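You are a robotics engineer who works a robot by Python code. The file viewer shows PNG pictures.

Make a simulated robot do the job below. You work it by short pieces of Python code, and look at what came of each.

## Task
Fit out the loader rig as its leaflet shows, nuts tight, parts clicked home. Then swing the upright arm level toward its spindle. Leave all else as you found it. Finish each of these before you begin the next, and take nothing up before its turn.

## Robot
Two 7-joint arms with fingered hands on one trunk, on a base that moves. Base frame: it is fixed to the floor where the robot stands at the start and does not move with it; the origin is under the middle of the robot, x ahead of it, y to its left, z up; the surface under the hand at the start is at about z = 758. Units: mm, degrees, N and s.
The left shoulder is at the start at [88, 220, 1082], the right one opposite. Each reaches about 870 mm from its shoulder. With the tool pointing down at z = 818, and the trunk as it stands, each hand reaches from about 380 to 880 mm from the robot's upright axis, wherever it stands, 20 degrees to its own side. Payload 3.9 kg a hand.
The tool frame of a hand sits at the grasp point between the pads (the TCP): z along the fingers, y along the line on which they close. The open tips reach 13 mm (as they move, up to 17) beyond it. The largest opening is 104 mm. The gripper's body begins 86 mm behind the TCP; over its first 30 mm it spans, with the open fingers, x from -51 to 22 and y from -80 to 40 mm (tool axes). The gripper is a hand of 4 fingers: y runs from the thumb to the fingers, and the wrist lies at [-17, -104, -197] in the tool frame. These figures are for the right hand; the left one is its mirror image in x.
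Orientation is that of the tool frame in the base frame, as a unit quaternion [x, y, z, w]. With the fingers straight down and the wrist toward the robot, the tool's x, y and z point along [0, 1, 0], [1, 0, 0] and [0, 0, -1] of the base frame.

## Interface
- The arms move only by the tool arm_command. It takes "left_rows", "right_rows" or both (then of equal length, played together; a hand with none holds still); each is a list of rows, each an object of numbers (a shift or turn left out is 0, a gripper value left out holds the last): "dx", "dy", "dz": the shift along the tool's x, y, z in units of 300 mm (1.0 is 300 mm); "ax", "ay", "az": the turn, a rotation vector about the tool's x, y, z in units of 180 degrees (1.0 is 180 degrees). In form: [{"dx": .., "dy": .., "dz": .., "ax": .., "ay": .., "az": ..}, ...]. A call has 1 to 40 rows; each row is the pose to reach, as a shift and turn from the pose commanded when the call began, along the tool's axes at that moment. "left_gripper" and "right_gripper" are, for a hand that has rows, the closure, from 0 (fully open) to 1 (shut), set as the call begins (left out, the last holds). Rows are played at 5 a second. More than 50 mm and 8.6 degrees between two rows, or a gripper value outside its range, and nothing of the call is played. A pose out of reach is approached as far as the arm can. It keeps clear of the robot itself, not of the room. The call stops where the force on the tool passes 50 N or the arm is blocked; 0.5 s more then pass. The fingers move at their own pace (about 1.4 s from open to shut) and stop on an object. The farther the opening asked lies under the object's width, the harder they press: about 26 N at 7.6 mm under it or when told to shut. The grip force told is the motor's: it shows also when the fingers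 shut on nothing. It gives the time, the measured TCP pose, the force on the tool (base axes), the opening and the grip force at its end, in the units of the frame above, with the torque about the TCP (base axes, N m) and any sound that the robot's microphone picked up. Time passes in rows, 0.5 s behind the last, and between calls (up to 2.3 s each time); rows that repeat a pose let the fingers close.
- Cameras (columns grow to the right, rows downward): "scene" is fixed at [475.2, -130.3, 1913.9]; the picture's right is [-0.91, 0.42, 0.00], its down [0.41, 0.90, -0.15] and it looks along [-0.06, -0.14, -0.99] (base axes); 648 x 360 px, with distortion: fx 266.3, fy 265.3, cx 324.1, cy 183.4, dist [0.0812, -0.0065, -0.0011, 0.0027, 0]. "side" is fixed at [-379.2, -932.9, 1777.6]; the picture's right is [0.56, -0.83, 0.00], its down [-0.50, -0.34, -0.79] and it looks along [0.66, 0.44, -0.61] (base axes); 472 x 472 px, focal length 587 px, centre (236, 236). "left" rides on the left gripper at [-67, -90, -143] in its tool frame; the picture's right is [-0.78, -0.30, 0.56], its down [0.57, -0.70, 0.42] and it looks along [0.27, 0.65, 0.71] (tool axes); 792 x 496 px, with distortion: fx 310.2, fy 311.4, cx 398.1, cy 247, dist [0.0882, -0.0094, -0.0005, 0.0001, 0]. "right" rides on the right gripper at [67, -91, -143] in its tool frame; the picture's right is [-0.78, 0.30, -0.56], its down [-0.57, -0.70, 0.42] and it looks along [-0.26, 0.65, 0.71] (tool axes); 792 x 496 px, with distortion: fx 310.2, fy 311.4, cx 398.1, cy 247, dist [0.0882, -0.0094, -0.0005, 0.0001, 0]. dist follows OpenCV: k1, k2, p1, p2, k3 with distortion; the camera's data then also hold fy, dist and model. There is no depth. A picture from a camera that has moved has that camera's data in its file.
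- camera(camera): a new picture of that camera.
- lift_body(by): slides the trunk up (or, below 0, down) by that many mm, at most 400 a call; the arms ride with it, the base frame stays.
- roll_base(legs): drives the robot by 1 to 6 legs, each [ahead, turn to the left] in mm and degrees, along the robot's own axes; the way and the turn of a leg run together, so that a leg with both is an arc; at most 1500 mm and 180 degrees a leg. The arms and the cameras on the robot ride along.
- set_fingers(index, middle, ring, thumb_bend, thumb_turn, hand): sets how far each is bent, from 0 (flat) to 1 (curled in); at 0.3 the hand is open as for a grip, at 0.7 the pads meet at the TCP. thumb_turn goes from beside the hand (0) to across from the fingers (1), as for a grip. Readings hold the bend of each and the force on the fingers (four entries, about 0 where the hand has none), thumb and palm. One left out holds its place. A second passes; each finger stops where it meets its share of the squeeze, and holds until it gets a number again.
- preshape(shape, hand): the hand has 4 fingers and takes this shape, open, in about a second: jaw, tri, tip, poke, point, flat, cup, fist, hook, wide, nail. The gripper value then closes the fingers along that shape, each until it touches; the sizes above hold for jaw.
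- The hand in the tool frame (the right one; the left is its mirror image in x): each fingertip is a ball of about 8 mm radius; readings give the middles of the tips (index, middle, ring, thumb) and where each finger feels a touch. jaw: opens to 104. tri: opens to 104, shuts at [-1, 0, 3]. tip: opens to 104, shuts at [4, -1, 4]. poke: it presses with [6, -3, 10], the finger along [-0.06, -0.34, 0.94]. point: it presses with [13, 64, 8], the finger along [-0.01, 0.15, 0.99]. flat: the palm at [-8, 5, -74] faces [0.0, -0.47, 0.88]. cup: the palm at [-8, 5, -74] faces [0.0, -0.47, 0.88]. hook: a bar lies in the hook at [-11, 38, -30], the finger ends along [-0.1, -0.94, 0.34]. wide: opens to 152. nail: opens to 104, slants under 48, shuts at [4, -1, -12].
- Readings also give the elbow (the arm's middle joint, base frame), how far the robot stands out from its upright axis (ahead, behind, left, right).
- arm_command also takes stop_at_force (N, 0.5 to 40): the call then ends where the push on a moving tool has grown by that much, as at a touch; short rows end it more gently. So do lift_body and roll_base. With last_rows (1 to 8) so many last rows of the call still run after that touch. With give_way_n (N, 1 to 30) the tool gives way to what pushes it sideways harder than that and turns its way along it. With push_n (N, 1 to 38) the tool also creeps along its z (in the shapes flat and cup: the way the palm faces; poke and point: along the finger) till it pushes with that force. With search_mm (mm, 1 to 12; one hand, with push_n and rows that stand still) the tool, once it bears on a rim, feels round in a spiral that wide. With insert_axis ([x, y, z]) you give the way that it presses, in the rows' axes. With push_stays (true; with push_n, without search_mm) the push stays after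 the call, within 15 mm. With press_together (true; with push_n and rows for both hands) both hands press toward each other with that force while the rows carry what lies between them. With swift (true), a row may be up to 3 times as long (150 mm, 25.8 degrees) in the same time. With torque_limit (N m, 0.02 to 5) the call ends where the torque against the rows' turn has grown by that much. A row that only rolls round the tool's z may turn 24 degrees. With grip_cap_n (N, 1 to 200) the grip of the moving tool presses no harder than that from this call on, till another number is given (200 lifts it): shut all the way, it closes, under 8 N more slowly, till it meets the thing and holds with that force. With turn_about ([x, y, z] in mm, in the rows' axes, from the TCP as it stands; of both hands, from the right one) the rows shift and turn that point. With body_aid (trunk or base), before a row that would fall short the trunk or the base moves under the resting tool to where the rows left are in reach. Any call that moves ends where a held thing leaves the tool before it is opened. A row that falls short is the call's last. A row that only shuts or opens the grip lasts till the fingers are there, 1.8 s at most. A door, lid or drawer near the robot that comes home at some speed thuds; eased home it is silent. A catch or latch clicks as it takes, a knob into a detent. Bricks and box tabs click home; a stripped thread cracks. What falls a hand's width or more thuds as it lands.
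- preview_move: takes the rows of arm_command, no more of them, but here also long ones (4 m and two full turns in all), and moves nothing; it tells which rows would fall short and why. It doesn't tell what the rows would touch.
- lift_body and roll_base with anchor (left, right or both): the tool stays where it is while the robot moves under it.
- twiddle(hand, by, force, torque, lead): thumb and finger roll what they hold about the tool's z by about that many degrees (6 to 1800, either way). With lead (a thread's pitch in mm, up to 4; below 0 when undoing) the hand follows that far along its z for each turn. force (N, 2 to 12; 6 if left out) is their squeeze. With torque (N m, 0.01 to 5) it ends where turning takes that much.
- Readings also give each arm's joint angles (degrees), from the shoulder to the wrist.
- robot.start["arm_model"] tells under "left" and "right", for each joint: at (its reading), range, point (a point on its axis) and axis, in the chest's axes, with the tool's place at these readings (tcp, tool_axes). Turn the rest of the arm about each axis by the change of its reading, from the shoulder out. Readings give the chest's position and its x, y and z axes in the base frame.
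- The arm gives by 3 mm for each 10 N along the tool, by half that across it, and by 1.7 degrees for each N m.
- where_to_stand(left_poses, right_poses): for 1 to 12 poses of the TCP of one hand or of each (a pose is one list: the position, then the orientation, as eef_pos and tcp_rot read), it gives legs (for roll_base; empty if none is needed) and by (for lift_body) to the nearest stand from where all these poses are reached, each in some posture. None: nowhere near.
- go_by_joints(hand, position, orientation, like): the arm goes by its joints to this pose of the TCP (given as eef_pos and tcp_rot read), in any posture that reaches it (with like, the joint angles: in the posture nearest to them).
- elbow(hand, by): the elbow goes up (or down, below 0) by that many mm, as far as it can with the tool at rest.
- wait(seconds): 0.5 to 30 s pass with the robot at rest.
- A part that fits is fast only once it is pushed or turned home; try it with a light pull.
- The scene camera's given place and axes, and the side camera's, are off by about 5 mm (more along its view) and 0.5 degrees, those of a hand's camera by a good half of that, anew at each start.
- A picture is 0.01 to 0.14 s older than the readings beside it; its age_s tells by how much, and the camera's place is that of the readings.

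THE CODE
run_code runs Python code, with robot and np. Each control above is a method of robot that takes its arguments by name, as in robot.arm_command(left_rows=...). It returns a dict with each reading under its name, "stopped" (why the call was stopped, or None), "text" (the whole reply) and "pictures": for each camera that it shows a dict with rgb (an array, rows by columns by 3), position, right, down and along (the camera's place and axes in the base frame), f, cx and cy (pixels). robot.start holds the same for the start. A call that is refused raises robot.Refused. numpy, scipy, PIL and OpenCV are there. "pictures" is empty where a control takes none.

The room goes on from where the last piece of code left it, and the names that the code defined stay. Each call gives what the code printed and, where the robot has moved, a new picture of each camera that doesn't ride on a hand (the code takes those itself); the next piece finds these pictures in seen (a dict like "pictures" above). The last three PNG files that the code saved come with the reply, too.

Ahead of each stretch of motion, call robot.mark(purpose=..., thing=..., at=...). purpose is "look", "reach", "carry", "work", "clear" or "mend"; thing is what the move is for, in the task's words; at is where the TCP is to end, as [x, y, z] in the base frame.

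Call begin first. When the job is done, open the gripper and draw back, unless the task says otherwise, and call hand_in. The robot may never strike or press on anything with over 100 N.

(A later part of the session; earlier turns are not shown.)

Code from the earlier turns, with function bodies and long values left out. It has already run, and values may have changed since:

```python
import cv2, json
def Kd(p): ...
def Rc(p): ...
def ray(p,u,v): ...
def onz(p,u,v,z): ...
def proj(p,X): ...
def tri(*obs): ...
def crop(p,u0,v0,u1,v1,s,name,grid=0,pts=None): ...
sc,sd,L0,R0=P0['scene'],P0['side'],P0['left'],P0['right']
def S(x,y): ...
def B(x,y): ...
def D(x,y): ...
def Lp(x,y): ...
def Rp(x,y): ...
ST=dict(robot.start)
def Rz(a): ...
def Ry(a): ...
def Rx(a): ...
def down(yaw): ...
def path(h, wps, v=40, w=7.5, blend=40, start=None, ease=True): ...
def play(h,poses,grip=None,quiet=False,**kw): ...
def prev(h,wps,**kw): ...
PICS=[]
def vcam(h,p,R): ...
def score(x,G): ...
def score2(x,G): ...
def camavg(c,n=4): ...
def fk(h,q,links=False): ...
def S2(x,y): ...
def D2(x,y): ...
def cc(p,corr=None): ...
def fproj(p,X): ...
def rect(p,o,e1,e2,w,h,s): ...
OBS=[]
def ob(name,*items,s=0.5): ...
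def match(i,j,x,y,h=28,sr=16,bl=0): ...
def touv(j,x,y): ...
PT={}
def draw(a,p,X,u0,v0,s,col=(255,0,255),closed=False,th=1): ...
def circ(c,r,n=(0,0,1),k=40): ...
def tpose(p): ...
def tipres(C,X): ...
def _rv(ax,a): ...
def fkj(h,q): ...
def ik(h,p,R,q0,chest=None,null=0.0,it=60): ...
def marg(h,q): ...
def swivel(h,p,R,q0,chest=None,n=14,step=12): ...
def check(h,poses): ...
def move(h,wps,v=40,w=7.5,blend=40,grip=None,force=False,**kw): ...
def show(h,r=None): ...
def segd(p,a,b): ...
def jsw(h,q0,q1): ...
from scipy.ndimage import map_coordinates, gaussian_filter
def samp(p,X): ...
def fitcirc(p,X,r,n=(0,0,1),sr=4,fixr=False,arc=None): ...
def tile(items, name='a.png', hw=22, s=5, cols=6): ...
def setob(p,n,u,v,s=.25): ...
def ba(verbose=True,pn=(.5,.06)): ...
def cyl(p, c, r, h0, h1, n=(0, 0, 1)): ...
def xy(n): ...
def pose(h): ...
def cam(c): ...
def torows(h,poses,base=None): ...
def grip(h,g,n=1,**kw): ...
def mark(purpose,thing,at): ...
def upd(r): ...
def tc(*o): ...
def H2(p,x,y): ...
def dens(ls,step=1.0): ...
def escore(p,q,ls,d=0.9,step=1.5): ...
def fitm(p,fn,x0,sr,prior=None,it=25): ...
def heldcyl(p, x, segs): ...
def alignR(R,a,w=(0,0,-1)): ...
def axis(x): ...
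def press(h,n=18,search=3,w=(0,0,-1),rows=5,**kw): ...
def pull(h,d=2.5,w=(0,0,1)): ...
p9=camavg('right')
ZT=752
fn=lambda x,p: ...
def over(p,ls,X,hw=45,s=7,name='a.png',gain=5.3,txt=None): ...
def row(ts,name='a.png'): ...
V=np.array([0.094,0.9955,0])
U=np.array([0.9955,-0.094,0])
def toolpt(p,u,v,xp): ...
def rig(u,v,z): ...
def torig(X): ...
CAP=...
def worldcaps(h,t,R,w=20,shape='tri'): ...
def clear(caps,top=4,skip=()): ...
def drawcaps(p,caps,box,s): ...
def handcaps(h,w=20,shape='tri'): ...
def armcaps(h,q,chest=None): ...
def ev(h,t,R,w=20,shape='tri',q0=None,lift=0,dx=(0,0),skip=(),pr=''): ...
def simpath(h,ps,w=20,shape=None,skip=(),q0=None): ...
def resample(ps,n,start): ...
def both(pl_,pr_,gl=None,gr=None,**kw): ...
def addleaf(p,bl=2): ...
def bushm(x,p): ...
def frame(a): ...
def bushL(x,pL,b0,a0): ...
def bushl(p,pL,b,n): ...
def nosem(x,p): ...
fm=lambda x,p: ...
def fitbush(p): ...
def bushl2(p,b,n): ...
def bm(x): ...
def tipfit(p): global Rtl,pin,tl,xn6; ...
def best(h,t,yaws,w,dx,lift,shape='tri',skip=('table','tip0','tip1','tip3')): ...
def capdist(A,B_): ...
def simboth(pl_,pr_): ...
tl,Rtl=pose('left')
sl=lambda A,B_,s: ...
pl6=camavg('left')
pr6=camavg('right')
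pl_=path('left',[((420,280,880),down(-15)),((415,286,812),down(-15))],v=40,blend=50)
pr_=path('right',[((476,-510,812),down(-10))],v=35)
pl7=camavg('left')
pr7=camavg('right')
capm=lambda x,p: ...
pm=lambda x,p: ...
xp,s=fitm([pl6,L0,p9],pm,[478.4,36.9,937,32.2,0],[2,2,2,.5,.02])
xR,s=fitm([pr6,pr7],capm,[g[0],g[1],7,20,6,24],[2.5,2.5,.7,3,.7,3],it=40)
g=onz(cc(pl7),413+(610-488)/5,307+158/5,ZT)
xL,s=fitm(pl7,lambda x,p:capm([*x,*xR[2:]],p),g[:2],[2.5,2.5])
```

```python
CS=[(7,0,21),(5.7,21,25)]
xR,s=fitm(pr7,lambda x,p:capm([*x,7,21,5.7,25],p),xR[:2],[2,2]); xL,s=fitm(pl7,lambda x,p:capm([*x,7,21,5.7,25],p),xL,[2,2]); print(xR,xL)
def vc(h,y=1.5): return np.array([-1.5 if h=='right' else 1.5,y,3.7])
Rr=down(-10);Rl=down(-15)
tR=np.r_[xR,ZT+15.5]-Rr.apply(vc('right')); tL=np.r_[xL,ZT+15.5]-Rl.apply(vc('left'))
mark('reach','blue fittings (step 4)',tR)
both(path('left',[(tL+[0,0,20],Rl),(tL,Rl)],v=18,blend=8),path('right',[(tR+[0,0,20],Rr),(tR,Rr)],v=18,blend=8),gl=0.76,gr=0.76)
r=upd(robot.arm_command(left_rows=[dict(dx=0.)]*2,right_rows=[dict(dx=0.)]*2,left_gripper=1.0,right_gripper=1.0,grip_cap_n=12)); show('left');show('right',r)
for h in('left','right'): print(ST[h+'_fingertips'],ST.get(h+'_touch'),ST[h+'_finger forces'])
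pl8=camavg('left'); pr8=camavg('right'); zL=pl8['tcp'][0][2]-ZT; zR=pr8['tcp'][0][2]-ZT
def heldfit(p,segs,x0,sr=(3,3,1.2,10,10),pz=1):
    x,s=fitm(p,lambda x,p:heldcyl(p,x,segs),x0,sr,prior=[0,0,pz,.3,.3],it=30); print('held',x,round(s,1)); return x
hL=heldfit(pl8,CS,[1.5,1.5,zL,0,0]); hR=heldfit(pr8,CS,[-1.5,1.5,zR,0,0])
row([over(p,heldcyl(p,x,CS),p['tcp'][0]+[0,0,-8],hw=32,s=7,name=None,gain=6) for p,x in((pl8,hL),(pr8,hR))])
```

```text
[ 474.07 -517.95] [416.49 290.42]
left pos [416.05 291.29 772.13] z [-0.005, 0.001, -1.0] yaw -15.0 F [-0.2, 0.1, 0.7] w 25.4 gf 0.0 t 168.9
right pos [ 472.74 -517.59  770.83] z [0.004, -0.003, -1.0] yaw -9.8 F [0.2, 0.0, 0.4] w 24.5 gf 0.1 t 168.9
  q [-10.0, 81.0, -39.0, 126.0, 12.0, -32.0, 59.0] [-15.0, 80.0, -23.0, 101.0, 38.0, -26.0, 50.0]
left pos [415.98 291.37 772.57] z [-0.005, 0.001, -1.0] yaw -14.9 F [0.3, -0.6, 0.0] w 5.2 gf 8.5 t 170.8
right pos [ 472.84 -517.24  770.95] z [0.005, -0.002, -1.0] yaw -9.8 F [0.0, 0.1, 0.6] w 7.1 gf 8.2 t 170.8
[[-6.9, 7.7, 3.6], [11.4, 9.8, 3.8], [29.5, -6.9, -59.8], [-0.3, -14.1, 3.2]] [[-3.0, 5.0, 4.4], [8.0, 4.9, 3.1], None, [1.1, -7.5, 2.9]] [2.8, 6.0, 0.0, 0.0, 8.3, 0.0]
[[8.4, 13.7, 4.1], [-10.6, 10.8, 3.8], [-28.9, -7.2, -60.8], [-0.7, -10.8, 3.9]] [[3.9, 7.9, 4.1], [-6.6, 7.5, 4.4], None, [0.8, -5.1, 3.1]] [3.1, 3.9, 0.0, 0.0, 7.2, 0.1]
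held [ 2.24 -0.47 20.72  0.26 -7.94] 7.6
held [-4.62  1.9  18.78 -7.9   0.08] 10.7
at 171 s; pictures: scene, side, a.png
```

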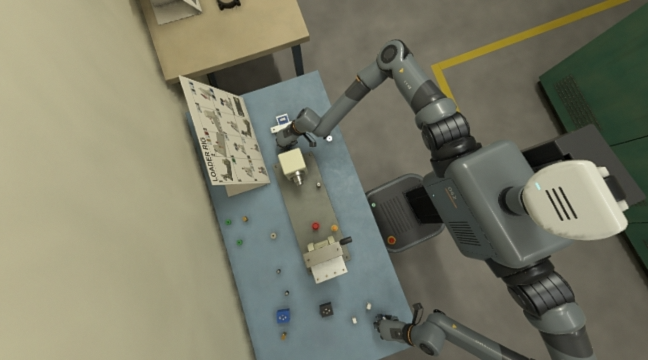

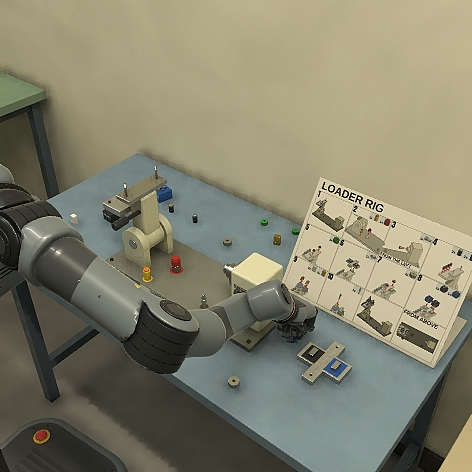

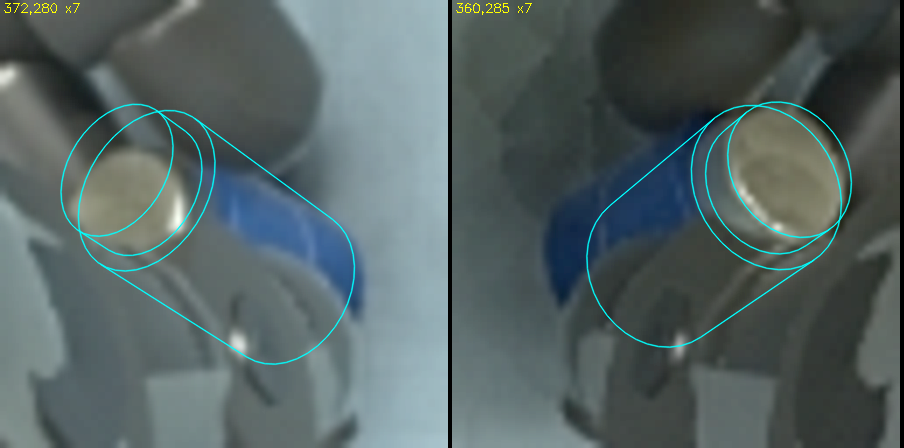

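```python
def thumbmask(p):
    t,Rt=p['tcp']; q=cc(p); T=p['tips'][3]; m=np.zeros(p['rgb'].shape[:2],np.uint8)
    k=np.clip((-T[1]-11)/48,0,1); Ip=np.array([T[0]*.5,-26-31*k,-25+10*k]); M=np.array([0,-35-9*k,-53])
    for a,b,r0,r1 in[(T,Ip,8.3,10.5),(Ip,M,10.5,14),(M,np.array([0,-25,-90]),14,18)]:
        pts=np.vstack([fproj(q,circ(t+Rt.apply(X),r,t+Rt.apply(X)-q['position'])) for X,r in((a,r0),(b,r1))])
        cv2.fillConvexPoly(m,cv2.convexHull(np.round(pts*8).astype(np.int32)),1,cv2.LINE_8,3)
    p['mask']=cv2.GaussianBlur(m.astype(np.float32),(0,0),.8); return m
def escore(p,q,ls,d=0.9,step=1.2):
    A,T=dens(ls,step); uv=fproj(q,A); t=fproj(q,A+T*.2)-uv; w=np.linalg.norm(t,axis=1); n=np.stack([-t[:,1],t[:,0]],1)/(w[:,None]+1e-9)
    u=np.stack([uv+n*d,uv-n*d,uv]).astype(np.float32); v=cv2.remap(p['f32'],u[:2,:,0],u[:2,:,1],cv2.INTER_CUBIC)
    g=np.minimum(np.linalg.norm(v[0]-v[1],axis=1),30)**.8
    if 'mask' in p:
        m=cv2.remap(p['mask'],u[2:,:,0],u[2:,:,1],cv2.INTER_LINEAR)[0]; g=g*(1-m)+5*m
    return (g*w).sum()/w.sum()
def cam(c):
    r=upd(robot.camera(camera=c)); p=dict(r['pictures'][c]); p['name']=c
    if c in('left','right'):
        p['tcp']=tpose(p); p['tips']=np.array(ST[c+'_fingertips']); p['touch']=ST.get(c+'_touch')
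        if ST[c+'_shape'] in('tri','tip','jaw','nail'): thumbmask(p)
    PICS.append(p); p['i']=len(PICS)-1; return p
def center3(T):
    T=np.array(T,float); A=2*(T[1:,:2]-T[0,:2]); b=(T[1:,:2]**2).sum(1)-(T[0,:2]**2).sum(); return np.linalg.solve(A,b)
def heldfit(p,segs,zb,c0=None,extra=None,sr=(2.5,2.5,1.2,9,9)):
    T=p['tips'][[0,1,3]]
    if c0 is None: c0=center3(T)+[0,.6]
    def conv(y): return np.array([y[0]+(y[2]-3.7)*np.tan(np.radians(y[3])),y[1]+(y[2]-3.7)*np.tan(np.radians(y[4])),y[2],y[3],y[4]])
    fn=lambda y,p: heldcyl(p,conv(y),segs)+(extra(p,conv(y)) if extra else [])
    y,s=fitm(p,fn,[*c0,zb,0,0],sr,prior=[.8,.8,.8,.5,.5],it=30); x=conv(y); print('held: prior',c0,'centre',y[:2],'bottom',x[:3],'tilt',x[3:],round(s,1)); return x
pl8=camavg('left'); pr8=camavg('right')
hL=heldfit(pl8,CS,zL); hR=heldfit(pr8,CS,zR)
def withmask(p):
    q=dict(p); q['rgb']=(p['rgb']*(1+.6*p['mask'][...,None]*np.array([1,0,0]))).clip(0,255).astype(np.uint8); return q
row([over(withmask(p),heldcyl(p,x,CS),p['tcp'][0]+[0,0,-8],hw=32,s=7,name=None,gain=6) for p,x in((pl8,hL),(pr8,hR))])
```

```text
held: prior [ 3.38 -0.49] centre [ 3.29 -0.56] bottom [ 1.82 -0.65 20.65] tilt [-4.96 -0.3 ] 7.9
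held: prior [0.35 3.35] centre [-1.7   2.96] bottom [-2.5   5.02 18.89] tilt [-3.    7.73] 9.3
at 171 s; pictures: a.png
```

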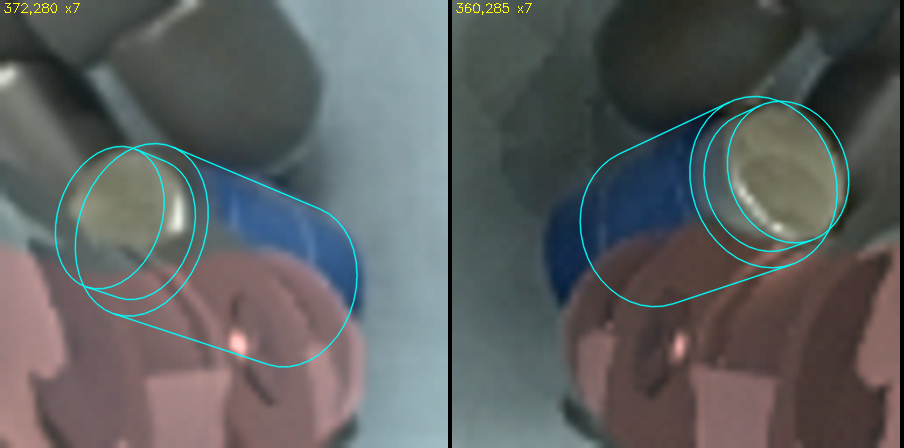

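```python
def samp(p,X):
    if 'f32' not in p:
        a=np.sqrt(gaussian_filter(p['rgb'].astype(np.float32),(.5,.5,0)))*16
        p['f32']=np.stack([a.mean(2)*1.4,1.4*(a[...,2]-a[...,0]),1.6*(a[...,1]-(a[...,0]+a[...,2])/2)],2).astype(np.float32)
    uv=fproj(p,X.reshape(-1,3)).astype(np.float32); n=len(uv); m=int(np.ceil(n/1000))*1000
    u=np.zeros((m,2),np.float32);u[:n]=uv;u=u.reshape(-1,1000,2)
    return cv2.remap(p['f32'],u[...,0],u[...,1],cv2.INTER_CUBIC).reshape(-1,3)[:n].reshape(*X.shape[:-1],3)
ZS=930.2
PIN=[np.r_[xp[:2],ZS]+U*31.9*k for k in range(4)]   # from the handle side
tl,Rtl=pose('left'); tr,Rtr=pose('right'); Rl=down(-25)
tgL=PIN[2]+[0,0,9+16]-Rl.apply([2.5,0,zL])
pl_=path('left',[(tl+[5,0,110],Rtl),((500,160,990),Rl),(tgL+[0,10,18],Rl),(tgL,Rl)],v=40,blend=50)
pr_=path('right',[(tr+[0,-3,185],Rtr),((495,-330,1050),down(5))],v=40,blend=50)
simpath('left',pl_,8,skip=('table',));simpath('right',pr_,8,skip=('table',))
mark('carry','blue fitting (step 4)',tgL)
both(pl_,pr_)
pl9=camavg('left'); print(pl9['tips'],ST['left_finger forces'])
hL=heldfit(pl9,CS,zL)
def pinfit(p,ks,x0=(0,0)):
    fn=lambda x,p: sum([cyl(p,PIN[k]+[x[0],x[1],0],3,0,8.3) for k in ks],[])
    x,s=fitm(p,fn,x0,[3,3]); print('pins off',x,round(s,1)); return np.r_[x,0],fn(x,p)
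dp,ls=pinfit(pl9,[0,1,2])
over(pl9,heldcyl(pl9,hL,CS)+ls,pl9['tcp'][0]+[-15,0,-25],hw=(70,70),s=5,gain=5)
```

```text
sim left 13 rows [(28, 'f0', 'top', 12), (32, 'tip0', 'top', 12), (52, 'tip0', 'shelf', 10)] margin 2 [53, 51, -57, 124, 43, -74, 55]
sim right 12 rows [(31, 'cam', 'spindle', 0), (42, 'palm', 'spindle', 0), (46, 'f0', 'spindle', 1)] margin 10 [-12, 91, 16, 134, 71, -63, 41]
left pos [538.13  28.71 977.38] z [0.004, -0.001, -1.0] yaw -24.9 F [0.1, 0.8, -0.3] w 5.1 gf 12.3 t 173.9
right pos [ 495.35 -329.21 1050.85] z [-0.008, -0.005, -1.0] yaw 4.6 F [-0.3, 0.3, -0.3] w 7.3 gf 8.5 t 173.9
  q [50.0, 49.0, -55.0, 124.0, 41.0, -76.0, 53.0] [-36.0, 103.0, 35.0, 132.0, 74.0, -52.0, 46.0]
[[ -7.8   8.6   3.6]
 [ 11.4   9.8   3.8]
 [ 30.7  -5.2 -63.8]
 [ -0.8 -12.9   2.9]] [4.0, 8.7, 0.0, 0.0, 11.4, 0.0]
held: prior [2.37 0.62] centre [3.   0.85] bottom [ 2.8   0.46 20.6 ] tilt [-0.7  -1.33] 7.8
pins off [1.31 0.81] 14.2
at 174 s; pictures: scene, side, a.png
```

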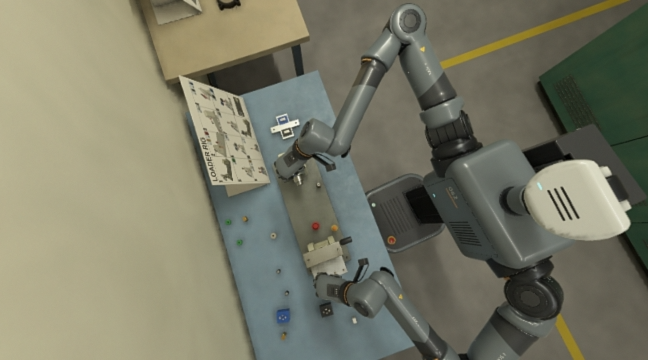

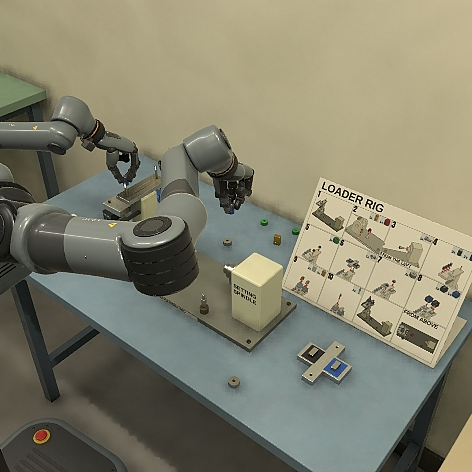

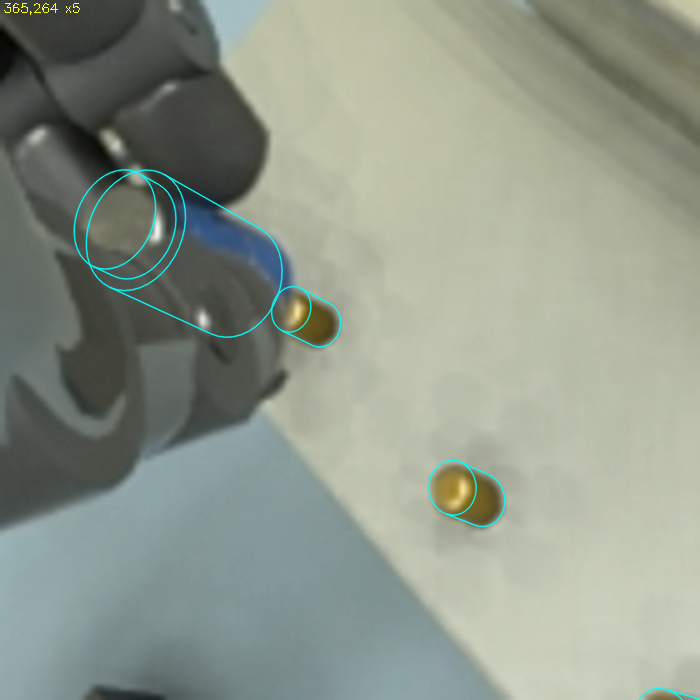

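```python
def heldfit(p,segs,zb,c0=None,extra=None,sr=(2.5,2.5,4,9,9),prior=(1.2,1.2,.5,.6,.6)):
    T=p['tips'][[0,1,3]]
    if c0 is None: c0=center3(T)+[0,.6]
    def conv(y): return np.array([y[0]+(y[2]-3.7)*np.tan(np.radians(y[3])),y[1]+(y[2]-3.7)*np.tan(np.radians(y[4])),y[2],y[3],y[4]])
    fn=lambda y,p: heldcyl(p,conv(y),segs)+(extra(p,conv(y)) if extra else [])
    y,s=fitm(p,fn,[*c0,zb,0,0],sr,prior=prior,it=40); x=conv(y); print('held: prior',c0,'centre',y[:2],'bottom',x[:3],'tilt',x[3:],round(s,1)); return x
def capl(p,x):
    ls=heldcyl(p,x,[(7,0,21),(5.8,21,24.6)]); seam=heldcyl(p,x,[(7,8.3,21)])[1]
    return [ls[1],ls[2],ls[3],ls[4]]
def heldfit2(p,fn,zb,c0=None,sr=(2.5,2.5,4,9,9),prior=(1.2,1.2,.5,.6,.6)):
    if c0 is None: c0=center3(p['tips'][[0,1,3]])+[0,.6]
    def conv(y): return np.array([y[0]+(y[2]-3.7)*np.tan(np.radians(y[3])),y[1]+(y[2]-3.7)*np.tan(np.radians(y[4])),y[2],y[3],y[4]])
    y,s=fitm(p,lambda y,p:fn(p,conv(y)),[*c0,zb,0,0],sr,prior=prior,it=40); x=conv(y); print('held: prior',c0,'centre',y[:2],'bottom',x[:3],'tilt',x[3:],round(s,1)); return x
pr9=camavg('right')
hL=heldfit2(pl9,capl,zL); hR=heldfit2(pr9,capl,zR); print(pl9['touch'],pr9['touch'])
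def tipc(p,r=7): t,Rt=p['tcp']; return [circ(t+Rt.apply(k),r,t+Rt.apply(k)-p['position']) for k in p['tips'][[0,1]]]
row([over(p,capl(p,x)+tipc(p),p['tcp'][0]+[0,0,-6],hw=32,s=8,name=None,gain=6) for p,x in((pl9,hL),(pr9,hR))])
```

```text
held: prior [2.37 0.62] centre [2.54 0.38] bottom [ 1.78 -1.44 21.68] tilt [-2.44 -5.77] 9.2
held: prior [-0.62  2.62] centre [-0.75  2.3 ] bottom [-0.26  2.89 18.76] tilt [1.85 2.25] 12.0
[[-3.6, 3.8, 4.2], [7.8, 6.3, 4.3], None, [2.0, -6.9, 3.4]] [[4.1, 8.5, 2.8], [-7.3, 7.8, 4.4], None, [-0.8, -4.7, 2.7]]
at 174 s; pictures: a.png
```

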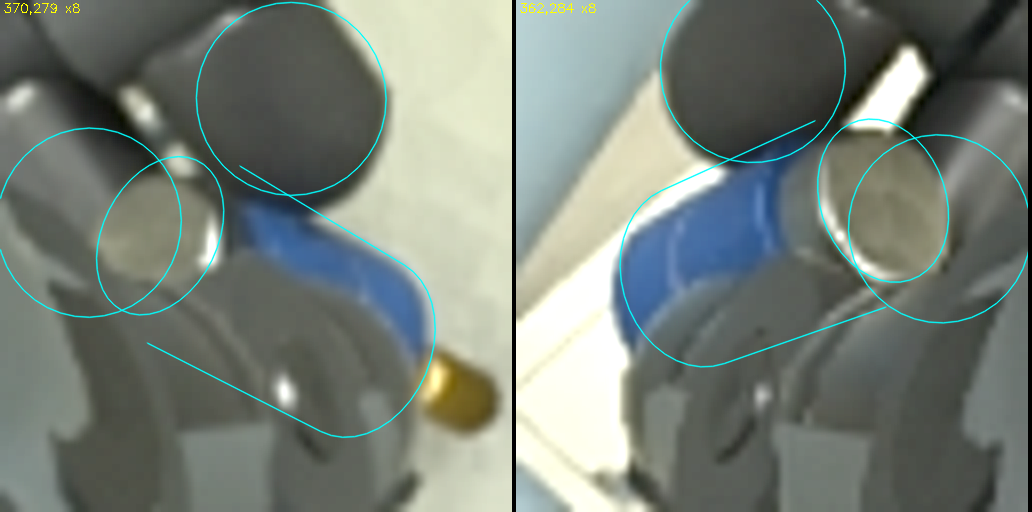

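```python
def seat(h,home,R,b,thing,above=12,n=14,search=3,pl=4.6):
    # b: the part's seat point in the tool frame; home: where that point ends
    tg=np.array(home)-R.apply(b)
    mark('carry',thing,tg+[0,0,above])
    t,_=pose(h); up=t[2]-tg[2]-above
    wps=[(tg+[0,0,above+up*.45],R),(tg+[0,0,above],R)] if up>10 else [(tg+[0,0,above],R)]
    move(h,wps,v=12,blend=4,w=4,quiet=True)
    mark('work',thing,tg)
    r=press(h,n,search); t,Rt=pose(h); print('  seat rel home',t+Rt.apply(b)-home)
    ok='snap' in r['text']
    if ok and pl: pull(h,pl)
    return ok
ok=seat('left',PIN[2]+dp,pl9['tcp'][1],[2.3,-.3,21.5],'blue fitting (step 4)')
p=camavg('left'); over(p,[],p['tcp'][0]+[0,0,-12],hw=45,s=5)
```

```text
left pos [542.65  26.68 951.51] z [0.022, 0.005, -1.0] yaw -25.2 F [-2.1, 0.2, 3.5] w 5.1 gf 12.4 t 177.5
  > the left tool went since the first touch: [0.1, -0.3, -1.1]
  > heard: snap
  > stopped in row 5 (left hand): it sank and bears again, or is held from two sides; the commanded pose is now the measured one
  moved [ -0.46  -2.35 -10.15] ff [4.1, 8.9, 0.1, 0.0, 13.2, 0.0] meanF [-0.41, 0.28, 5.29]
  seat rel home [ 1.53 -2.64 -0.16]
left pos [541.26  28.17 952.45] z [0.015, 0.005, -1.0] yaw -25.2 F [-2.5, -1.7, -4.3] w 4.3 gf 11.6 t 178.4
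  pull: moved 0.9 of 4.6, force 3.3 [-3.17 -1.63 -3.3 ]
at 178 s; pictures: scene, side, a.png
```

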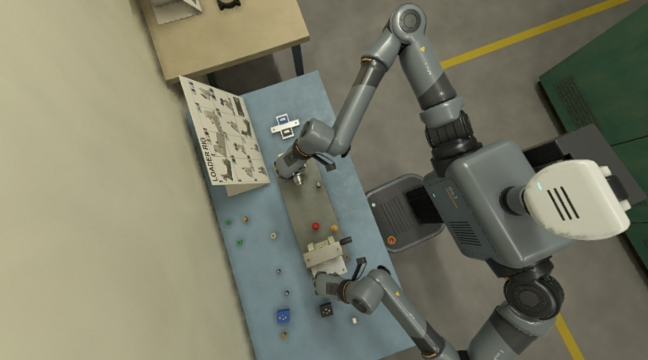

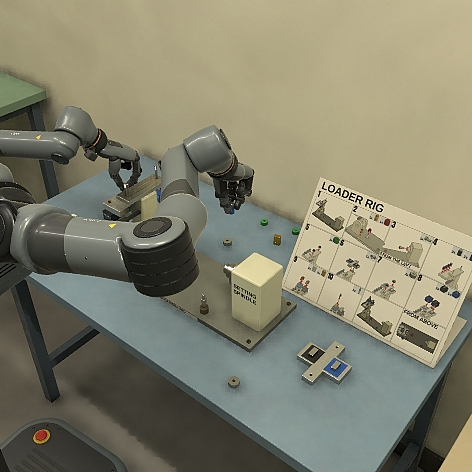

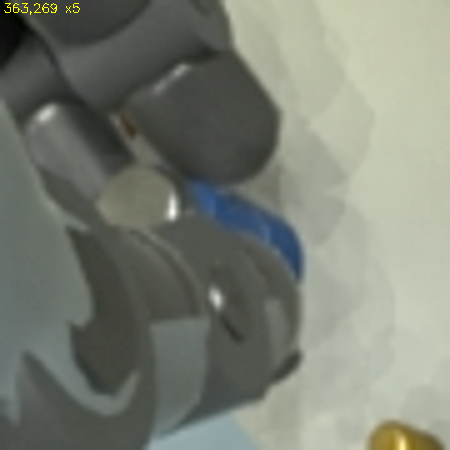

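```python
CAP['c2']=(PIN[2]+[0,0,5],PIN[2]+[0,0,19],7)
tl,Rtl=pose('left'); tr,Rtr=pose('right')
mark('clear','blue fitting (step 4)',tl+[0,0,25])
grip('left',0.76)
Rr=down(30); tgR=PIN[0]+[0,0,9+17]-Rr.apply(hR[:3])
pl_=path('left',[(tl+[0,0,28],Rtl),((600,150,1000),down(-40)),((680,200,960),down(-50))],v=40,blend=14)
pr_=path('right',[((490,-150,1075),down(20)),((480,30,1065),Rr),(tgR,Rr)],v=36,blend=40)
pl_=pl_+[pl_[-1]]*(len(pr_)-len(pl_))
simpath('left',pl_,24);simpath('right',pr_,8);simboth(pl_,pr_)
mark('carry','blue fitting (step 4)',tgR)
both(pl_,pr_,gl=0.66)
pr10=camavg('right'); pl10=camavg('left')
hR=heldfit2(pr10,capl,zR)
dp,ls=pinfit(pr10,[0,1])
over(pr10,capl(pr10,hR)+ls,pr10['tcp'][0]+[5,0,-25],hw=(60,60),s=5,gain=5)
```

```text
left pos [541.43  28.2  952.23] z [0.014, 0.005, -1.0] yaw -25.2 F [0.7, -0.1, 0.8] w 25.3 gf 0.0 t 180.2
  tips [[-9.1, 20.6, 3.8], [11.3, 21.0, 4.3], [30.1, -6.6, -54.9], [-0.1, -21.4, 3.1]] ff [0.0, 0.1, 0.0, 0.0, 0.1, 0.1]
sim left 14 rows [(11, 'tip3', 'c2', 0), (14, 'tip0', 'c2', 0), (59, 'tip0', 'shelf', 2)] margin 21 [55, 56, -47, 85, 86, -60, -17]
sim right 14 rows [(26, 'f2', 'top', 13), (28, 'tip2', 'top', 13), (35, 'th', 'top', 12)] margin 0 [-66, 147, 66, 127, 50, -41, 90]
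between arms 158 at 10 of 14
left pos [680.01 199.47 961.56] z [0.0, -0.001, -1.0] yaw -49.9 F [-0.4, -0.2, 0.6] w 34.1 gf 0.1 t 184.9
right pos [474.35  35.3  975.59] z [-0.002, -0.001, -1.0] yaw 30.0 F [1.2, 0.2, 0.6] w 6.7 gf 8.3 t 184.9
  q [53.0, 54.0, -43.0, 85.0, 84.0, -62.0, -18.0] [45.0, 37.0, -55.0, 128.0, 33.0, -86.0, 53.0]
held: prior [-0.62  2.62] centre [-1.46  2.3 ] bottom [-0.66  2.36 19.38] tilt [2.9  0.23] 11.9
pins off [-0.93 -0.35] 12.3
at 185 s; pictures: scene, side, a.png
```

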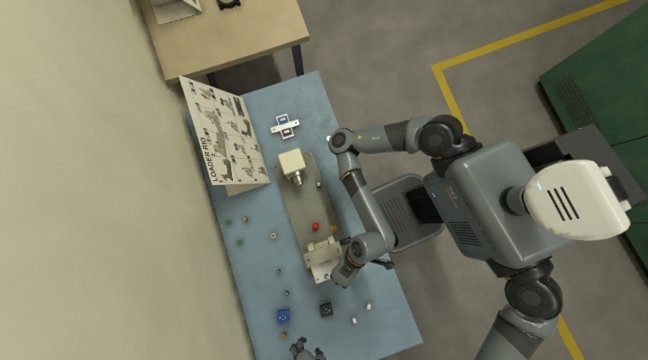

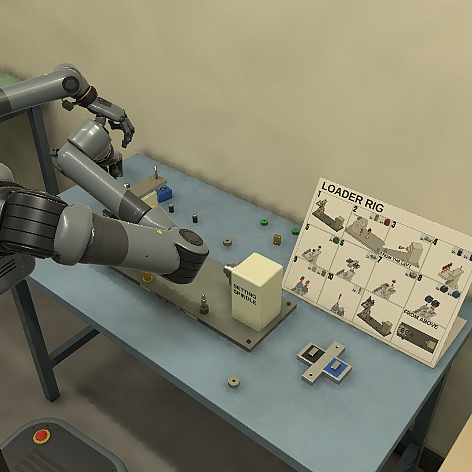

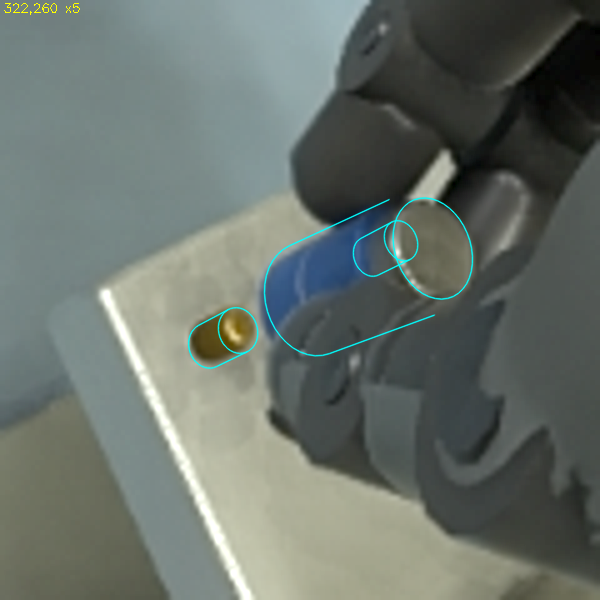

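```python
dp,ls=pinfit(pr10,[0])
ok=seat('right',PIN[0]+dp,pr10['tcp'][1],hR[:3],'blue fitting (step 4)')
CAP['c0']=(PIN[0]+[0,0,5],PIN[0]+[0,0,19],7)
capk=lambda x,p: capm([*x,7,21,5.7,25],p)
for n in('blk1','blk2'):
    x,s=fitm([pl10],capk,PT[n][:2],[4,4]); print(n,x,s)
row([over(pl10,capk(PT[n][:2],pl10),xy(n)+[0,0,765],hw=25,s=5,name=None) for n in('blk1','blk2')])
```

```text
pins off [-1.27 -0.06] 15.2
right pos [475.56  36.66 949.52] z [0.035, -0.01, -0.999] yaw 30.2 F [-1.0, 0.9, 2.3] w 7.8 gf 12.0 t 188.8
  > the right tool went since the first touch: [0.2, 1.0, -1.1]
  > heard: snap
  > stopped in row 5 (right hand): it sank and bears again, or is held from two sides; the commanded pose is now the measured one
  moved [  1.56   2.12 -12.28] ff [7.1, 6.9, 0.0, 0.1, 10.8, 0.0] meanF [1.39, 0.94, 4.88]
  seat rel home [2.39 0.33 0.03]
right pos [474.65  36.93 950.84] z [0.031, -0.012, -0.999] yaw 30.1 F [-2.6, 1.1, -3.1] w 7.5 gf 12.3 t 189.8
  pull: moved 1.3 of 4.6, force 3.9 [-2.45  1.55 -3.93]
blk1 [725.36 -41.27] 14.283075629670158
blk2 [728.08  50.64] 14.39463406670029
at 190 s; pictures: scene, side, a.png
```

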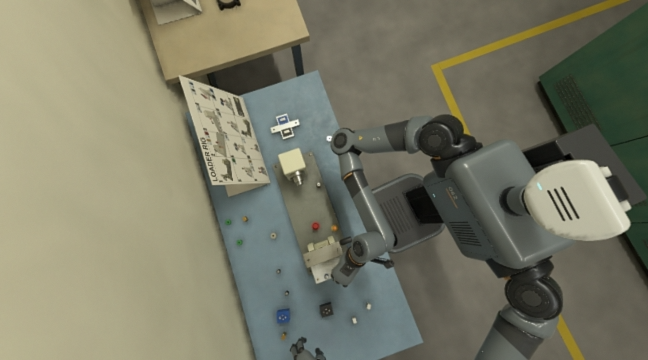

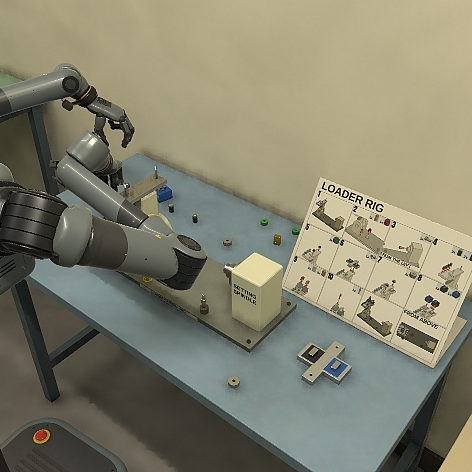

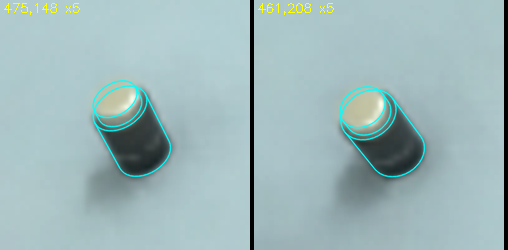

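```python
tl,Rtl=pose('left'); tr,Rtr=pose('right')
mark('clear','blue fitting (step 4)',tr+[0,0,25])
grip('right',0.76)
pr_=path('right',[(tr+[0,0,115],Rtr),((640,-110,1075),down(48)),((690,-135,1040),down(55))],v=40,blend=30)
pl_=path('left',[((715,80,945),down(-52))],v=20)
simpath('right',pr_,24);simpath('left',pl_,30);simboth(pl_,pr_)
mark('reach','black fittings (step 4)',[728,50,806])
both(pl_,pr_,gr=0.62,gl=0.62)
r=upd(robot.lift_body(by=-105)); show('left',r)
for h in('left','right'): print(clear(armcaps(h,ST[h+'_joint angles'])+worldcaps(h,*pose(h),35)))
move('left',[((728,50,806),down(-52))],v=25)
print(clear(armcaps('left',ST['left_joint angles'])+worldcaps('left',*pose('left'),35)))
pl11=camavg('left'); xL,s=fitm(pl11,capk,[728,50.6],[4,4]); print(xL,s)
over(pl11,capk(xL,pl11),[*xL,765],hw=40,s=5)
```

```text
right pos [474.74  36.88 950.84] z [0.03, -0.012, -0.999] yaw 30.1 F [-0.4, 0.1, -0.1] w 24.6 gf 0.1 t 191.6
  tips [[8.7, 20.3, 3.8], [-10.9, 20.1, 4.1], [-30.2, -6.4, -55.0], [-0.3, -20.7, 3.1]] ff [0.1, 0.0, 0.0, 0.0, 0.0, 0.0]
sim right 12 rows [(10, 'tip0', 'c0', 0), (11, 'tip1', 'c0', 0), (40, 'tip3', 'top', 1)] margin 13 [67, 51, -49, 82, 89, -67, -16]
sim left 8 rows [(119, 'th', 'shelf', 7), (119, 'tip3', 'shelf', 7), (129, 'tip0', 'shelf', 4)] margin 53 [63, 37, -51, 71, 77, -60, -14]
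between arms 125 at 3 of 12
left pos [714.27  81.03 943.95] z [-0.004, -0.002, -1.0] yaw -51.9 F [-0.4, -0.3, 0.2] w 38.6 gf 0.0 t 194.5
right pos [ 691.61 -136.06 1040.82] z [0.003, 0.011, -1.0] yaw 55.2 F [-0.3, -0.2, 0.4] w 37.2 gf 0.0 t 194.5
  q [63.0, 36.0, -49.0, 71.0, 76.0, -60.0, -14.0] [58.0, 40.0, -30.0, 80.0, 75.0, -78.0, -18.0]
left pos [714.69  80.23 840.57] z [-0.002, -0.004, -1.0] yaw -52.0 F [-0.2, 0.5, 0.1] w 38.6 gf 0.0 t 196.3
[('cam', 'shelf', 73), ('tip1', 'table', 77), ('tip0', 'table', 77), ('tip3', 'table', 77)]
[('fore', 'spindle', 96), ('elbow', 'spindle', 100), ('f0', 'top', 107), ('upper', 'spindle', 108)]
left pos [729.44  50.53 803.81] z [-0.002, 0.004, -1.0] yaw -52.0 F [-1.0, -0.4, 0.2] w 38.6 gf 0.2 t 197.5
  q [64.0, 29.0, -53.0, 61.0, 75.0, -56.0, -16.0]
[('cam', 'shelf', 37), ('tip0', 'table', 40), ('tip1', 'table', 40), ('tip3', 'table', 40)]
[728.43  50.07] 12.903885796369998
at 197 s; pictures: scene, side, a.png
```

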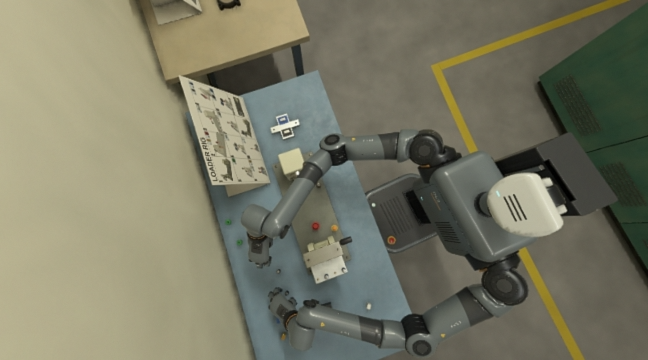

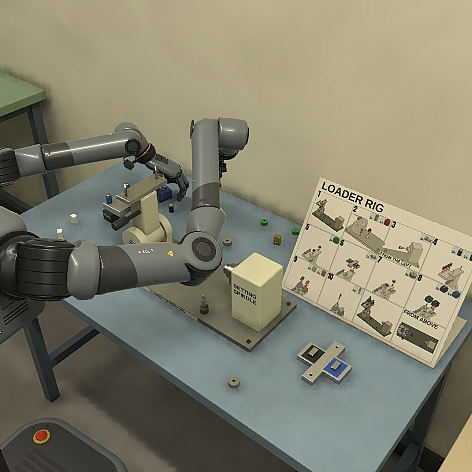

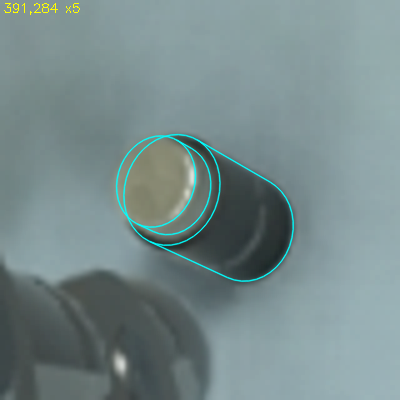

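```python
def pick(h,c,zg,R,thing,g=0.76,cap=12,y=1.5):
    tg=np.r_[c[:2],zg]-R.apply(vc(h,y)); t,_=pose(h)
    mark('reach',thing,tg)
    move(h,[(tg+[0,0,(t[2]-tg[2])*.5],R),(tg,R)],v=18,blend=6,grip=g,quiet=True)
    grip(h,1.0,n=2,grip_cap_n=cap); print('  touch',ST.get(h+'_touch'))
    return tg[2]
zL=pick('left',xL,ZT+15.5,down(-52),'black fitting (step 4)')-ZT
tl,Rtl=pose('left'); tr,Rtr=pose('right'); Rl=down(-50); tgL=PIN[3]+[0,0,9+17]-Rl.apply([2,0,zL])
ev('left',tgL-[0,0,26],Rl,24)
pl_=path('left',[(tl+[0,25,150],Rtl),((620,75,1005),Rl),(tgL,Rl)],v=40,blend=50)
pr_=path('right',[(tr+[10,10,-10],down(58)),((720,-60,870),down(60)),((725,-41,806),down(60))],v=14,blend=30)
simpath('left',pl_,8,skip=('table',));simpath('right',pr_,38);simboth(pl_,pr_)
mark('carry','black fitting (step 4)',tgL)
both(pl_,pr_)
print(clear(armcaps('right',ST['right_joint angles'])+worldcaps('right',*pose('right'),35)))
pl12=camavg('left'); pr12=camavg('right')
hL=heldfit2(pl12,capl,zL+.7); dp,ls=pinfit(pl12,[3]); xR,s=fitm(pr12,capk,[725.4,-41.3],[4,4]); print(xR,s)
row([over(pl12,capl(pl12,hL)+ls,pl12['tcp'][0]+[0,0,-20],hw=45,s=6,name=None),over(pr12,capk(xR,pr12),[*xR,765],hw=30,s=5,name=None)])
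```

```text
left pos [725.9   51.27 771.6 ] z [0.009, 0.003, -1.0] yaw -52.0 F [-0.9, 0.6, -0.3] w 5.4 gf 11.6 t 200.3
  tips [[-8.5, 9.2, 3.8], [10.9, 9.8, 3.6], [29.6, -7.2, -60.3], [0.5, -12.5, 2.2]] ff [5.1, 6.7, 0.1, 0.1, 10.9, 0.0]
  touch [[-3.1, 5.7, 3.8], [8.5, 6.3, 4.4], None, [0.8, -5.9, 3.7]]
 [66, 56, -54, 114, 74, -65, 21] e0 m30 el [316.0, 399.0, 1076.0] [('tip3', 'c2', 5), ('tip0', 'shelf', 8), ('tip3', 'shelf', 9)]
sim left 11 rows [(18, 'tip3', 'c2', 10), (23, 'f0', 'top', 10), (34, 'cam', 'shelf', 0)] margin 30 [67, 55, -50, 114, 76, -69, 21]
sim right 14 rows [(18, 'cam', 'top', 11), (28, 'fore', 'top', 13), (43, 'cam', 'stud2', 10)] margin 39 [65, 25, -48, 57, 78, -60, -28]
between arms 59 at 13 of 14
left pos [571.5   26.04 976.39] z [-0.004, -0.003, -1.0] yaw -50.2 F [0.0, 0.6, 0.4] w 5.4 gf 11.7 t 203.6
right pos [724.87 -42.95 808.03] z [0.001, -0.007, -1.0] yaw 59.8 F [-0.2, -0.8, 0.5] w 37.2 gf 0.0 t 203.6
  q [62.0, 51.0, -44.0, 113.0, 73.0, -74.0, 19.0] [62.0, 22.0, -40.0, 56.0, 71.0, -64.0, -29.0]
[('cam', 'top', 18), ('fore', 'top', 28), ('cam', 'stud2', 42), ('wrist', 'top', 42)]
held: prior [1.47 1.22] centre [1.92 1.05] bottom [ 1.84 -0.22 20.75] tilt [-0.27 -4.24] 10.2
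pins off [0.3  0.48] 15.1
[725.76 -43.1 ] 12.95576316756218
at 204 s; pictures: scene, side, a.png
```

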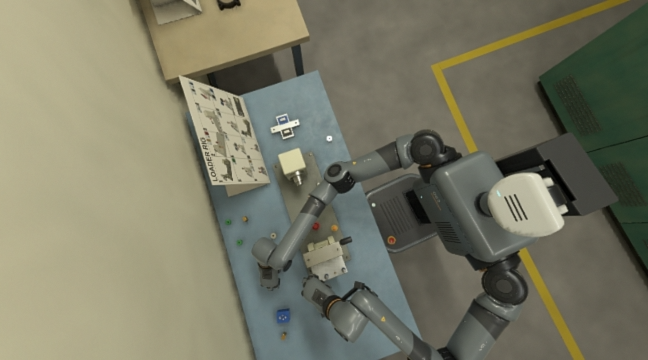

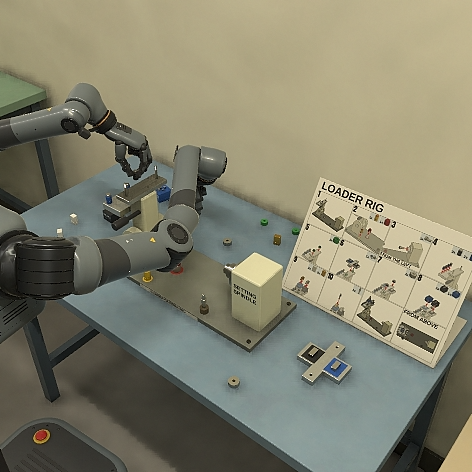

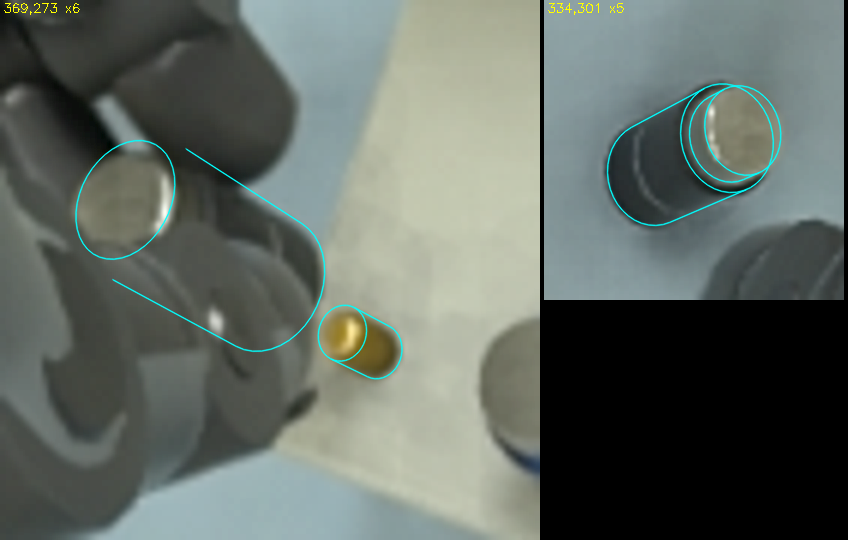

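```python
ok=seat('left',PIN[3]+dp,pl12['tcp'][1],[1.8,0.3,20.7],'black fitting (step 4)'); assert ok
CAP['c3']=(PIN[3]+[0,0,5],PIN[3]+[0,0,19],7)
tl,Rtl=pose('left'); mark('clear','black fitting (step 4)',tl+[0,0,25]); grip('left',0.78)
q,e,_=ik('right',np.r_[xR,771],down(60),ST['right_joint angles']); print(e,clear(armcaps('right',q)+worldcaps('right',np.r_[xR,771],down(60),25),5))
```

```text
left pos [572.56  25.25 949.48] z [0.006, -0.008, -1.0] yaw -50.3 F [-2.6, -1.4, 3.4] w 5.5 gf 11.9 t 207.2
  > the left tool went since the first touch: [-0.5, -0.1, -1.1]
  > heard: snap
  > stopped in row 5 (left hand): it sank and bears again, or is held from two sides; the commanded pose is now the measured one
  moved [ -0.35  -2.68 -13.6 ] ff [7.2, 6.9, 0.0, 0.1, 12.3, 0.1] meanF [-0.72, -0.1, 4.93]
  seat rel home [ 1.21 -2.29 -1.42]
left pos [571.54  26.49 950.93] z [0.002, -0.007, -1.0] yaw -50.4 F [-3.4, 0.1, -2.0] w 4.3 gf 11.7 t 208.0
  pull: moved 1.5 of 4.6, force 2.3 [-3.05  0.33 -2.26]
left pos [572.57  27.17 951.46] z [0.006, -0.007, -1.0] yaw -50.2 F [0.0, -0.8, 0.0] w 20.9 gf 0.1 t 209.8
  tips [[-7.8, 18.9, 3.6], [11.4, 19.5, 3.4], [29.6, -7.2, -55.9], [-0.6, -19.3, 2.7]] ff [0.0, 0.1, 0.1, 0.0, 0.0, 0.0]
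0.04054903088654543 [('tip0', 'table', 7), ('tip1', 'table', 7), ('tip3', 'table', 8), ('f0', 'table', 18), ('f1', 'table', 18)]
at 210 s; pictures: scene, side
```

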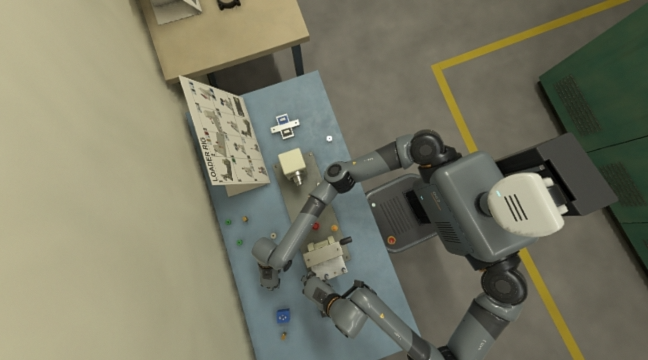

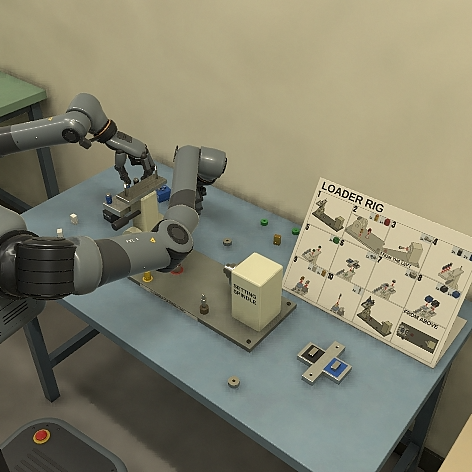

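```python
tl,Rtl=pose('left'); tr,Rtr=pose('right'); Rr=down(60); tg=np.r_[xR,ZT+15.5]-Rr.apply(vc('right'))
pl_=path('left',[(tl+[0,3,30],Rtl),((590,230,1030),down(-70))],v=40,blend=14)
pr_=path('right',[(tg+[0,0,18],Rr),(tg,Rr)],v=10,blend=5)
simpath('left',pl_,22)
mark('reach','black fitting (step 4)',tg)
both(pl_,pr_,gr=0.76)
grip('right',1.0,n=2,grip_cap_n=12); print(ST.get('right_touch')); zR=tg[2]-ZT
tr,Rtr=pose('right'); Rr=down(55); tgR=PIN[1]+[0,0,9+17]-Rr.apply([-1.5,2,zR])
ev('right',tgR-[0,0,26],Rr,24)
wps=[(tr+[8,-5,150],Rtr),((700,-20,1050),Rtr),((560,40,1055),Rr),(tgR+[0,0,45],Rr),(tgR,Rr)]
simpath('right',path('right',wps,v=40,blend=50),8,skip=('table',))
mark('carry','black fitting (step 4)',tgR)
move('right',wps,v=40,blend=50)
print(clear(armcaps('right',ST['right_joint angles'])+worldcaps('right',*pose('right'),10)))
pr13=camavg('right'); hR=heldfit2(pr13,capl,zR); dp,ls=pinfit(pr13,[1])
over(pr13,capl(pr13,hR)+ls,pr13['tcp'][0]+[0,0,-20],hw=50,s=6)
```

```text
sim left 8 rows [(9, 'tip0', 'c3', 0), (10, 'tip3', 'c3', 0), (28, 'tip1', 'c3', 1)] margin 30 [61, 71, -33, 96, 110, -82, -31]
left pos [ 590.22  229.07 1031.26] z [0.002, 0.002, -1.0] yaw -70.2 F [1.0, -1.1, 0.0] w 20.9 gf 0.1 t 212.0
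right pos [723.94 -43.19 770.74] z [0.007, 0.0, -1.0] yaw 60.0 F [0.6, 0.6, 0.0] w 23.2 gf 0.0 t 212.0
  q [57.0, 65.0, -24.0, 95.0, 104.0, -88.0, -29.0] [60.0, 20.0, -40.0, 53.0, 70.0, -61.0, -33.0]
right pos [724.01 -43.24 770.71] z [0.007, 0.0, -1.0] yaw 60.0 F [-0.5, 0.1, 0.3] w 6.4 gf 12.1 t 213.7
  tips [[6.2, 8.3, 3.8], [-10.8, 11.2, 4.1], [-30.0, -7.0, -60.7], [0.5, -11.7, 2.5]] ff [4.7, 6.4, 0.0, 0.0, 10.6, 0.0]
[[2.7, 4.2, 4.3], [-8.3, 6.1, 4.1], None, [-1.0, -7.6, 3.2]]
 [64, 50, -53, 123, 68, -69, 28] e0 m21 el [327.0, -376.0, 1058.0] [('tip1', 'c2', 3), ('f1', 'c2', 5), ('tip1', 'shelf', 8)]
sim right 15 rows [(15, 'tip1', 'c2', 14), (20, 'cam', 'top', 1), (20, 'tip3', 'c0', 14)] margin 22 [70, 52, -55, 122, 73, -68, 29]
right pos [508.61  34.56 976.94] z [-0.005, -0.001, -1.0] yaw 55.1 F [0.1, 0.2, -0.4] w 6.4 gf 11.9 t 217.1
  q [55.0, 36.0, -38.0, 120.0, 62.0, -86.0, 22.0]
[('tip1', 'c2', 15), ('tip3', 'c0', 21), ('th', 'top', 24), ('f1', 'c2', 24)]
held: prior [-3.9   0.97] centre [-3.6   1.44] bottom [-3.41 -0.46 20.12] tilt [ 0.67 -6.63] 9.8
pins off [1.56 0.95] 15.1
at 217 s; pictures: scene, side, a.png
```

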